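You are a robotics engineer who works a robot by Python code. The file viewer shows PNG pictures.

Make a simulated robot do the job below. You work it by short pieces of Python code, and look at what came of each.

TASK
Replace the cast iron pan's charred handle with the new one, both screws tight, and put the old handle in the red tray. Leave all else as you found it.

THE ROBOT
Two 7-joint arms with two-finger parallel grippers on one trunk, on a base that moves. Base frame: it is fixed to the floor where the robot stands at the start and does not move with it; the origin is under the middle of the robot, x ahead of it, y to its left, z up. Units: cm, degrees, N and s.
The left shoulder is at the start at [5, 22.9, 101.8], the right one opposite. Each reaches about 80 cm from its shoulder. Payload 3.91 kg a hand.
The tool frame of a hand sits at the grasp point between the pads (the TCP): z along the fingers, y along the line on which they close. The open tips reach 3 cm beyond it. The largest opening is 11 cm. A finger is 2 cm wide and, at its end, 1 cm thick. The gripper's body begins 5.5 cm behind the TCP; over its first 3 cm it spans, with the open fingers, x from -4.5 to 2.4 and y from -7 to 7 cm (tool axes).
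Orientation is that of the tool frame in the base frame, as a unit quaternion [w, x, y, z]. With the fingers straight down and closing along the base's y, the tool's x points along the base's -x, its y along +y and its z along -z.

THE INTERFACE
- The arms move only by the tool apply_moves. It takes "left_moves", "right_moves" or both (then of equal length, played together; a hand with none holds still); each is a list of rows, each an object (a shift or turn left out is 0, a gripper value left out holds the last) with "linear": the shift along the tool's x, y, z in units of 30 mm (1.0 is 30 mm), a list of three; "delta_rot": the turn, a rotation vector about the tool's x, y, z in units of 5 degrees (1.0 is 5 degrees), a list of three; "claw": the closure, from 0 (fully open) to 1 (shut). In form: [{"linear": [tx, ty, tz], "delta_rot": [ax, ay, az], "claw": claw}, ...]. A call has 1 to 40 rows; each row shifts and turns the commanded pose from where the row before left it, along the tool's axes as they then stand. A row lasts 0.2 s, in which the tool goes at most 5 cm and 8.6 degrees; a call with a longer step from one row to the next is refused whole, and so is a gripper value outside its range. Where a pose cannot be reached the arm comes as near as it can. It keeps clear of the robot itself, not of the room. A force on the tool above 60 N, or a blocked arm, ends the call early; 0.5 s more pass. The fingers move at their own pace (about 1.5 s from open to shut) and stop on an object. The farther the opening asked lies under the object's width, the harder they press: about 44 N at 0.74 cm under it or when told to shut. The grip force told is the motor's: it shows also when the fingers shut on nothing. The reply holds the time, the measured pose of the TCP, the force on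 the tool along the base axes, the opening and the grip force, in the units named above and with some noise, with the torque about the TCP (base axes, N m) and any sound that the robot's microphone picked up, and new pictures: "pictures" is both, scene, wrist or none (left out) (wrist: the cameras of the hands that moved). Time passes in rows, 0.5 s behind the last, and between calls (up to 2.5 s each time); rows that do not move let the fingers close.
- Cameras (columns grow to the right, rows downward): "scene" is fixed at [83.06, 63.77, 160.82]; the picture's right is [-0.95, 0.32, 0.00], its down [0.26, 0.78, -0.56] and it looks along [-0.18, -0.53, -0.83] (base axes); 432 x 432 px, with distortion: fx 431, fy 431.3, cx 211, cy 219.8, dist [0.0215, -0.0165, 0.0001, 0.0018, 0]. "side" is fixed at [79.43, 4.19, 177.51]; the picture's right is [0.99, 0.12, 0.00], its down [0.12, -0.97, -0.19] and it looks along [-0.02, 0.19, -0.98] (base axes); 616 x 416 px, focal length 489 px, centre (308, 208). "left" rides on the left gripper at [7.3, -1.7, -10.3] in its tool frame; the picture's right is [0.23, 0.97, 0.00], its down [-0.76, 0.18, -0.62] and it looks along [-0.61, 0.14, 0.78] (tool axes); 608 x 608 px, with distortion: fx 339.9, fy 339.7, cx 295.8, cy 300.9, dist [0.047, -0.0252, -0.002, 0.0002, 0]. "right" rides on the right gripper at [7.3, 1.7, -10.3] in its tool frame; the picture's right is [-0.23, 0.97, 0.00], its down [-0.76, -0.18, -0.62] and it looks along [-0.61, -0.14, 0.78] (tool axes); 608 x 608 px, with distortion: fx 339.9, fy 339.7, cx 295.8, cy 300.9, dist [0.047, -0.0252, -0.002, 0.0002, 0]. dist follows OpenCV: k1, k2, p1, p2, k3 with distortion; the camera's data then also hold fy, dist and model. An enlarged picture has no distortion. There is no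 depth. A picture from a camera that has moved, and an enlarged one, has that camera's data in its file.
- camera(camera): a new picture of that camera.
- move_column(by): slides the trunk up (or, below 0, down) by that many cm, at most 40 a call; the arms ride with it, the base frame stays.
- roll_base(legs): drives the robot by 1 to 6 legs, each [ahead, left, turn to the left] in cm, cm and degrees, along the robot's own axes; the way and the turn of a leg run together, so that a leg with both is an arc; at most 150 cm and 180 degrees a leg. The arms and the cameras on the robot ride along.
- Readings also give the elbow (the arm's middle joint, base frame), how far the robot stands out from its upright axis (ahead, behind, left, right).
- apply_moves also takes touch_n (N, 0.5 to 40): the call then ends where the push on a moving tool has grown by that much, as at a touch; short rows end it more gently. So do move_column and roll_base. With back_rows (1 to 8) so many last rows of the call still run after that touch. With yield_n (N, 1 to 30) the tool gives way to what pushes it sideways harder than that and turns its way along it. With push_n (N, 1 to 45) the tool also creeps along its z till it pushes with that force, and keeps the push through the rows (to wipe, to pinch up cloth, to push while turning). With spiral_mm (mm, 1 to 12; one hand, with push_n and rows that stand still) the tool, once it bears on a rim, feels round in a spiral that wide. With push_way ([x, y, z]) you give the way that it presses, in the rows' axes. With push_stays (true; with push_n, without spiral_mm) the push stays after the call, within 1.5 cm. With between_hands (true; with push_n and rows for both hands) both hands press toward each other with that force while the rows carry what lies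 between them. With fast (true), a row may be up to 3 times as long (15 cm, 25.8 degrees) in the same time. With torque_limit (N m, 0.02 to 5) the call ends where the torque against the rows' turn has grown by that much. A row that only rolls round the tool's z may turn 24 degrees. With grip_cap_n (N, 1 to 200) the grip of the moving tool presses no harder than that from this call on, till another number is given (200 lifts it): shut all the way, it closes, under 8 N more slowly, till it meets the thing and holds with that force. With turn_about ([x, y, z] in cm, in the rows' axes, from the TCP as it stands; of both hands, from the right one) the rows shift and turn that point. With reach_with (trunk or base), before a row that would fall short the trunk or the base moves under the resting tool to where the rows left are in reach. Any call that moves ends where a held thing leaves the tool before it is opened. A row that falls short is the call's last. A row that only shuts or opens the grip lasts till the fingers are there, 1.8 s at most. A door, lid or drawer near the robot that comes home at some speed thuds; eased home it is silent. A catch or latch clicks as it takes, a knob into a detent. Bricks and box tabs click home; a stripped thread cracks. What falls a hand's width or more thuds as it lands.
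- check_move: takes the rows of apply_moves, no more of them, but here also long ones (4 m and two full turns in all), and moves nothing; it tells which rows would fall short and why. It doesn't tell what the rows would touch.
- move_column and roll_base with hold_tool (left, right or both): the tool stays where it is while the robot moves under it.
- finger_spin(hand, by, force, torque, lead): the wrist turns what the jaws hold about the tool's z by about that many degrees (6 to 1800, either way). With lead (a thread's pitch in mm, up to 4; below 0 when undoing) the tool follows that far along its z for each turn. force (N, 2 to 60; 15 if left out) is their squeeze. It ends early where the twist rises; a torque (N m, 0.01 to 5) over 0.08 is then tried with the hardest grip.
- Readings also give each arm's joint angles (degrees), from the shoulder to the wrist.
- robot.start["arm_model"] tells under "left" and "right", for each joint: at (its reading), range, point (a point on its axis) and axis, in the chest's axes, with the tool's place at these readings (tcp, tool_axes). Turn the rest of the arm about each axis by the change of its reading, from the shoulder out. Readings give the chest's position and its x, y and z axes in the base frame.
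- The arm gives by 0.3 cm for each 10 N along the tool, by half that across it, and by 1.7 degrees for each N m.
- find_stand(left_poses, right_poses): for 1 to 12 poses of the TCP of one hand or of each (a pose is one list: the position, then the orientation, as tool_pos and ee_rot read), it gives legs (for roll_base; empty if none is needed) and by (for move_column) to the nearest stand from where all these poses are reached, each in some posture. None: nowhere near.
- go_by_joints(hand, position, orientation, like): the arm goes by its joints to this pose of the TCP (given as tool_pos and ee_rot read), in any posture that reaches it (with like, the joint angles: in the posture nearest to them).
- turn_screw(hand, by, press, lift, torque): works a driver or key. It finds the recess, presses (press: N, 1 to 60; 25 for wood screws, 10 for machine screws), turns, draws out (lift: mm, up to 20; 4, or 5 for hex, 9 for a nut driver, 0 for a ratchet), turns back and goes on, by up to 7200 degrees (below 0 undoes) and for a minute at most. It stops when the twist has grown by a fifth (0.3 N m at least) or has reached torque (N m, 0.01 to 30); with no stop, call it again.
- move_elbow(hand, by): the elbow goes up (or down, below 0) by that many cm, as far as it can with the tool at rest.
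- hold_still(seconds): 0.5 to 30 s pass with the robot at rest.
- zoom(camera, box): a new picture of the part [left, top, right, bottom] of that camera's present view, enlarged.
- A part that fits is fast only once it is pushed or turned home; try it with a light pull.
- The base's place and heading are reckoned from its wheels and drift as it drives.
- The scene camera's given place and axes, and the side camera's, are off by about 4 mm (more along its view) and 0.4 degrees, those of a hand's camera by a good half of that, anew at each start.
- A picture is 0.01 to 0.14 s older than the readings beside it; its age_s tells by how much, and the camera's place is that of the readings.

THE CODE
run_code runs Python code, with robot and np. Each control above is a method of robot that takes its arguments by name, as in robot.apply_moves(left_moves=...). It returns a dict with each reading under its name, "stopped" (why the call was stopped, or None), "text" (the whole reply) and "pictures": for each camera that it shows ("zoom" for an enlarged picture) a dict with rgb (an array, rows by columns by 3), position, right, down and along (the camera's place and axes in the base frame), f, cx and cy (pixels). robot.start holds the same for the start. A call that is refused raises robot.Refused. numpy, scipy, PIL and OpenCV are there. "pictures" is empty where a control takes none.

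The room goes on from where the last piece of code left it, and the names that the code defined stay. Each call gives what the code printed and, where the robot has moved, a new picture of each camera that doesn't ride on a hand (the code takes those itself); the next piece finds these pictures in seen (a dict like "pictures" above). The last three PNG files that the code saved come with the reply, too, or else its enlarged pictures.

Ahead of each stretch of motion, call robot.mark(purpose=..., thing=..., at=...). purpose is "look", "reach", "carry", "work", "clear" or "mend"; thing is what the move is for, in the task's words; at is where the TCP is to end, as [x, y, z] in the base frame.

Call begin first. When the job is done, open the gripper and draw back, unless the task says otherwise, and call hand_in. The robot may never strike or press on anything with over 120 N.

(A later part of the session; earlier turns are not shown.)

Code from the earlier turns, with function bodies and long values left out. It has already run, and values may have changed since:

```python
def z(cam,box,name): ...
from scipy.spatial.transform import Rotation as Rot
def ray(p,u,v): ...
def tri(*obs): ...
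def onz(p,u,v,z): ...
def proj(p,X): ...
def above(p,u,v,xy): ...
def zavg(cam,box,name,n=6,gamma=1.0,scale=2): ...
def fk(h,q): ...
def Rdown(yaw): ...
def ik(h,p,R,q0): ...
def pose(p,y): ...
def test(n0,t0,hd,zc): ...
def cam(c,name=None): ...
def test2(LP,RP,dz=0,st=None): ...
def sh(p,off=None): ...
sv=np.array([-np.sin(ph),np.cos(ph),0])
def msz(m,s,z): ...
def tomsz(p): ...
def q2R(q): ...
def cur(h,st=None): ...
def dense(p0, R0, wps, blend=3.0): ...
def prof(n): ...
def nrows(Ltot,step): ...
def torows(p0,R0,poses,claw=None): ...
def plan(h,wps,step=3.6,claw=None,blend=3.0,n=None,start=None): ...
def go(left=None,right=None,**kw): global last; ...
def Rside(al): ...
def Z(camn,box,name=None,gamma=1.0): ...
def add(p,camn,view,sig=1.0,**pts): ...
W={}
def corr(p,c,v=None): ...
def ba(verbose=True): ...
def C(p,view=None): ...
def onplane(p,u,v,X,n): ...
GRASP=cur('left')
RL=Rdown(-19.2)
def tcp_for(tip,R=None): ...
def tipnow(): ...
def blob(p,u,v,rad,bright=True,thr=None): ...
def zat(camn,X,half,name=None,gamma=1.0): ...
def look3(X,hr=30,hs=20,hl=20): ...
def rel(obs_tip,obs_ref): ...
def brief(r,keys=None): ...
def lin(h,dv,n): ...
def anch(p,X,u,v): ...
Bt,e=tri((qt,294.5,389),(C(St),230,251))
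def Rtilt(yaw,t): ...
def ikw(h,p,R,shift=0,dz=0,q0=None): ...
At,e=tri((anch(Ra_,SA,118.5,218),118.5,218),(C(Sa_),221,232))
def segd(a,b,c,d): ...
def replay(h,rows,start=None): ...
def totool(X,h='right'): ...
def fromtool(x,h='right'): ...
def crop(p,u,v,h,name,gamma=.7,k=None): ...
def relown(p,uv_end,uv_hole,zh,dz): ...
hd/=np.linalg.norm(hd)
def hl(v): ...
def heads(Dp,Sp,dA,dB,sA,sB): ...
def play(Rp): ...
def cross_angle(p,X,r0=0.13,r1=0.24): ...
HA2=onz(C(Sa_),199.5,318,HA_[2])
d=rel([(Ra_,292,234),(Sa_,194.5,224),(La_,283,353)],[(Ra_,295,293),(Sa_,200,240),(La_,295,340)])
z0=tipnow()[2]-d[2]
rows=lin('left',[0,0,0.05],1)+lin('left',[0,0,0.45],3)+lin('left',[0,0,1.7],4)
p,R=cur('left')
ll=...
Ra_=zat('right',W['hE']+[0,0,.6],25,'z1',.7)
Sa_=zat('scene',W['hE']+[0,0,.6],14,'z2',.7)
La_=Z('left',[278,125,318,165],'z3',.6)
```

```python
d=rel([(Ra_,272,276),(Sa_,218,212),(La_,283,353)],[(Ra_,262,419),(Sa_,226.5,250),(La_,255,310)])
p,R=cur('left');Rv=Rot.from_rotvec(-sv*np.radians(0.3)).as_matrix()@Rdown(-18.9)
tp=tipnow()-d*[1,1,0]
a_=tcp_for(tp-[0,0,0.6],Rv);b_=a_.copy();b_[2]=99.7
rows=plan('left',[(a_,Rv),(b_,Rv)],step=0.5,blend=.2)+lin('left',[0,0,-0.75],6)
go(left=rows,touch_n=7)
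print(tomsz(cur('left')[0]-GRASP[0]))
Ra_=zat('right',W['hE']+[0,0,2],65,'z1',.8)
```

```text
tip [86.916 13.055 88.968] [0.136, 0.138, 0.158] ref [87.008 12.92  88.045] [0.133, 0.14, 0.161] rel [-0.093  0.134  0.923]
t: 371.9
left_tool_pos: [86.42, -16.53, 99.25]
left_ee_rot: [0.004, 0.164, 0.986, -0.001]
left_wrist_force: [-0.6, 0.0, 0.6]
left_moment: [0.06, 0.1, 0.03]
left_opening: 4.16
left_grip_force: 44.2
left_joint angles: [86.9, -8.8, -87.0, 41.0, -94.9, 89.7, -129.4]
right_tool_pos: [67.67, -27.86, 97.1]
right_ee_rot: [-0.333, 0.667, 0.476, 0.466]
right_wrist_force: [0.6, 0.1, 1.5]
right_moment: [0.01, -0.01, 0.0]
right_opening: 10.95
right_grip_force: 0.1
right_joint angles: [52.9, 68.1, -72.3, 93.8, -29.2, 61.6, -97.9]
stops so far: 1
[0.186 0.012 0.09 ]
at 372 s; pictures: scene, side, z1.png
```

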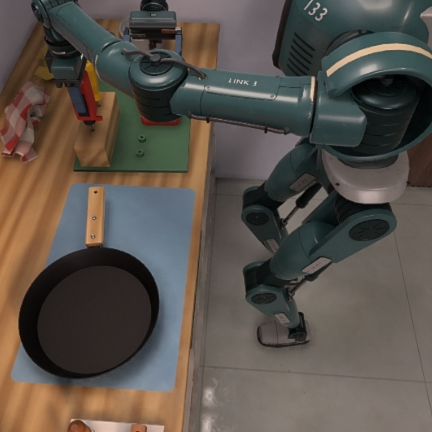

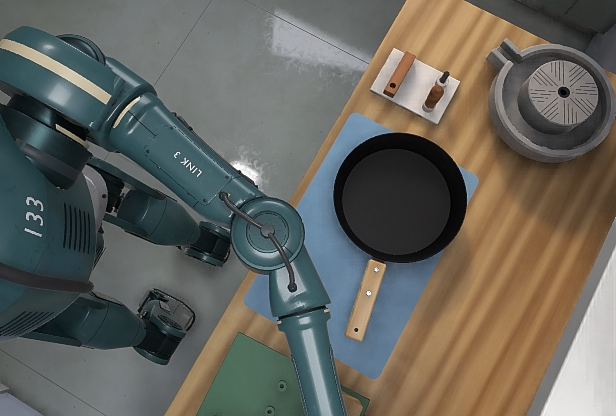

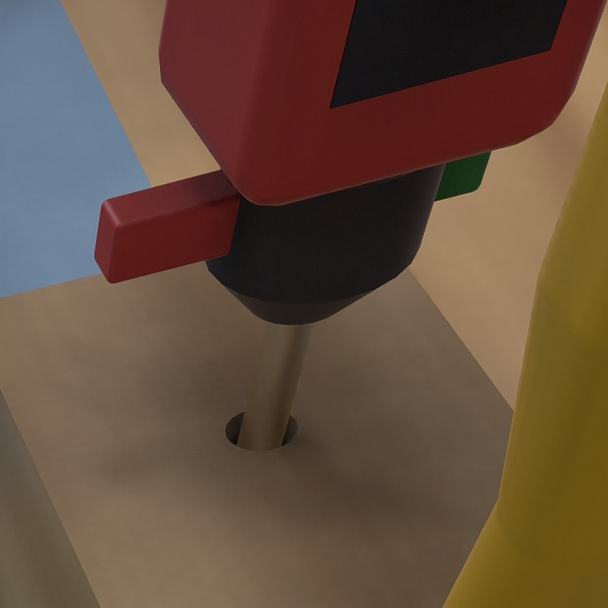

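```python
p,R=cur('left');endL=msz(62,50,113)
ll=plan('left',[(p+[0,0,13],R),(endL,RL)],step=3.8,blend=3)
for r_ in ll[6:]:r_['claw']=0.0
pr,Rr=cur('right');rr=plan('right',[(msz(63,-7,107),Rr)],step=2.0)
n=len(ll);c=robot.check_move(left_moves=ll,right_moves=[{}]*(n-len(rr))+rr)['text'];print(n,len(rr),c)
if 'every row' in c:
    robot.mark(purpose='clear',thing='electric screwdriver',at=[float(x) for x in endL])
    go(left=[{'claw':0.38}])
    go(left=ll,right=[{}]*(n-len(rr))+rr)
    F1=Z('scene',[50,45,200,195],'z1');F2=Z('side',[310,240,420,350],'z2');F3=zat('left',HA2-hd*4,70,'z3',.8)
```

```text
19 11 every row is in reach
t: 372.7
left_tool_pos: [86.31, -16.5, 98.96]
left_ee_rot: [0.004, 0.164, 0.986, -0.001]
left_wrist_force: [0.2, -0.3, -0.5]
left_mean force: [-0.31, 0.34, 0.37]
left_moment: [-0.04, -0.02, -0.04]
left_opening: 6.79
left_grip_force: 0.0
left_joint angles: [86.7, -8.8, -87.1, 41.1, -95.0, 89.5, -129.3]
right_tool_pos: [67.66, -27.86, 97.1]
right_ee_rot: [-0.333, 0.667, 0.476, 0.466]
right_wrist_force: [-0.2, 0.2, 0.7]
right_mean force: [0.14, -0.3, 0.3]
right_moment: [-0.02, -0.03, -0.03]
right_opening: 10.95
right_grip_force: 0.0
right_joint angles: [52.8, 68.1, -72.3, 93.7, -29.2, 61.6, -97.9]
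stops so far: 1
t: 376.9
left_tool_pos: [74.84, 26.82, 112.83]
left_ee_rot: [-0.001, 0.164, 0.986, 0.002]
left_wrist_force: [-0.4, -0.4, 0.6]
left_moment: [-0.01, 0.02, -0.04]
left_opening: 10.99
left_grip_force: 0.1
left_joint angles: [102.2, 79.1, -76.0, 129.1, -71.2, 108.5, -125.9]
right_tool_pos: [57.14, -27.42, 106.84]
right_ee_rot: [-0.332, 0.667, 0.476, 0.467]
right_wrist_force: [0.4, -0.8, -0.1]
right_moment: [0.03, 0.01, -0.02]
right_opening: 10.95
right_grip_force: 0.1
right_joint angles: [53.5, 93.5, -67.5, 117.7, -20.6, 62.7, -95.0]
stops so far: 1
at 377 s; pictures: scene, side, z1.png, z2.png, z3.png
```

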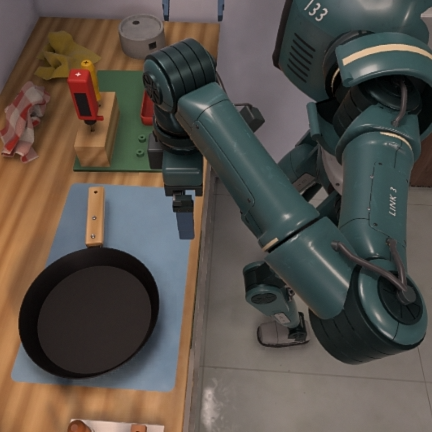

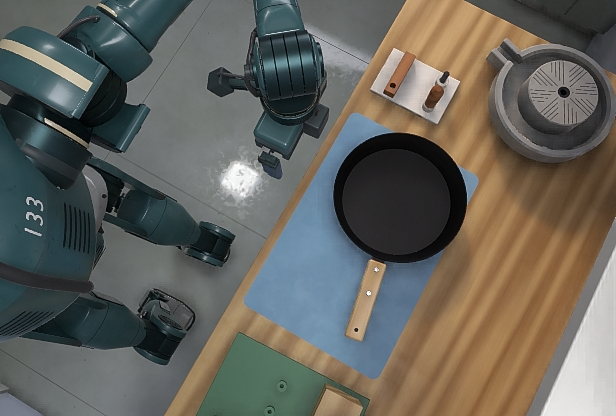

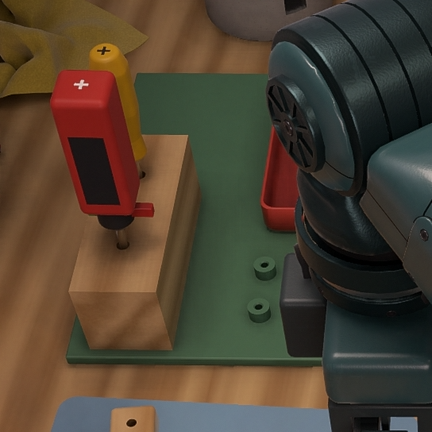

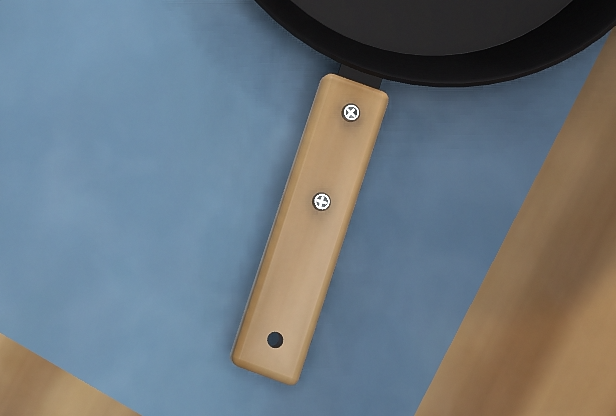

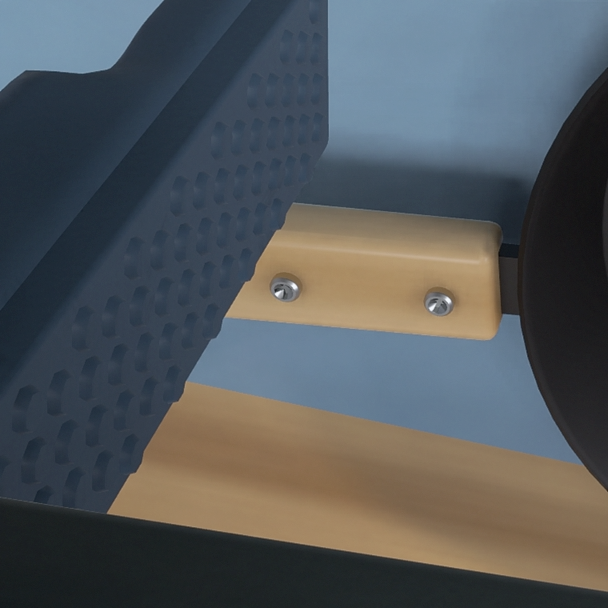

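```python
Sf=Z('scene',[72,210,116,254])
for nm,a_,b_ in(('A',(351,112.5),(204.5,251)),('B',(322,201.5),(214,70))):
    X,e=tri((C(F2),*a_),(C(Sf),*b_));print(nm,tomsz(X),e,'moved',tomsz(X-(At if nm=='A' else Bt)))
a=cam('right');b=cam('left')
```

```text
A [82.946 40.936 85.958] [0.008, 0.008] moved [-0.142  2.806 -0.047]
B [83.479 36.375 86.002] [0.004, 0.004] moved [-0.132  2.825 -0.016]
at 377 s; pictures: right.png, left.png
```

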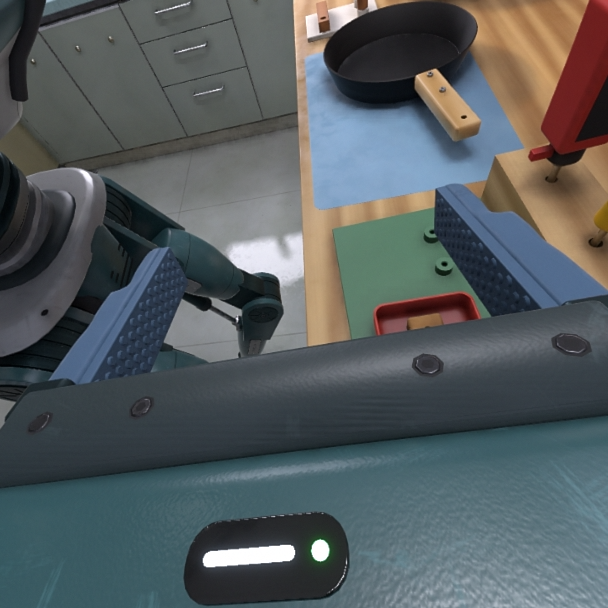

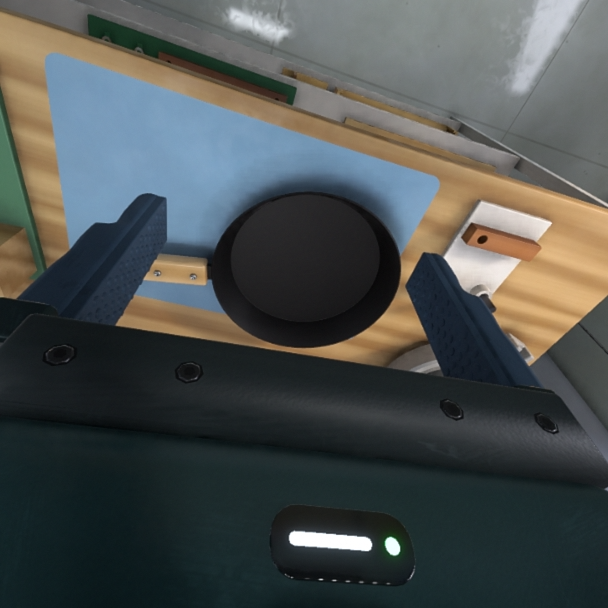

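Request:
hand_in()

```text
Handed in.
```

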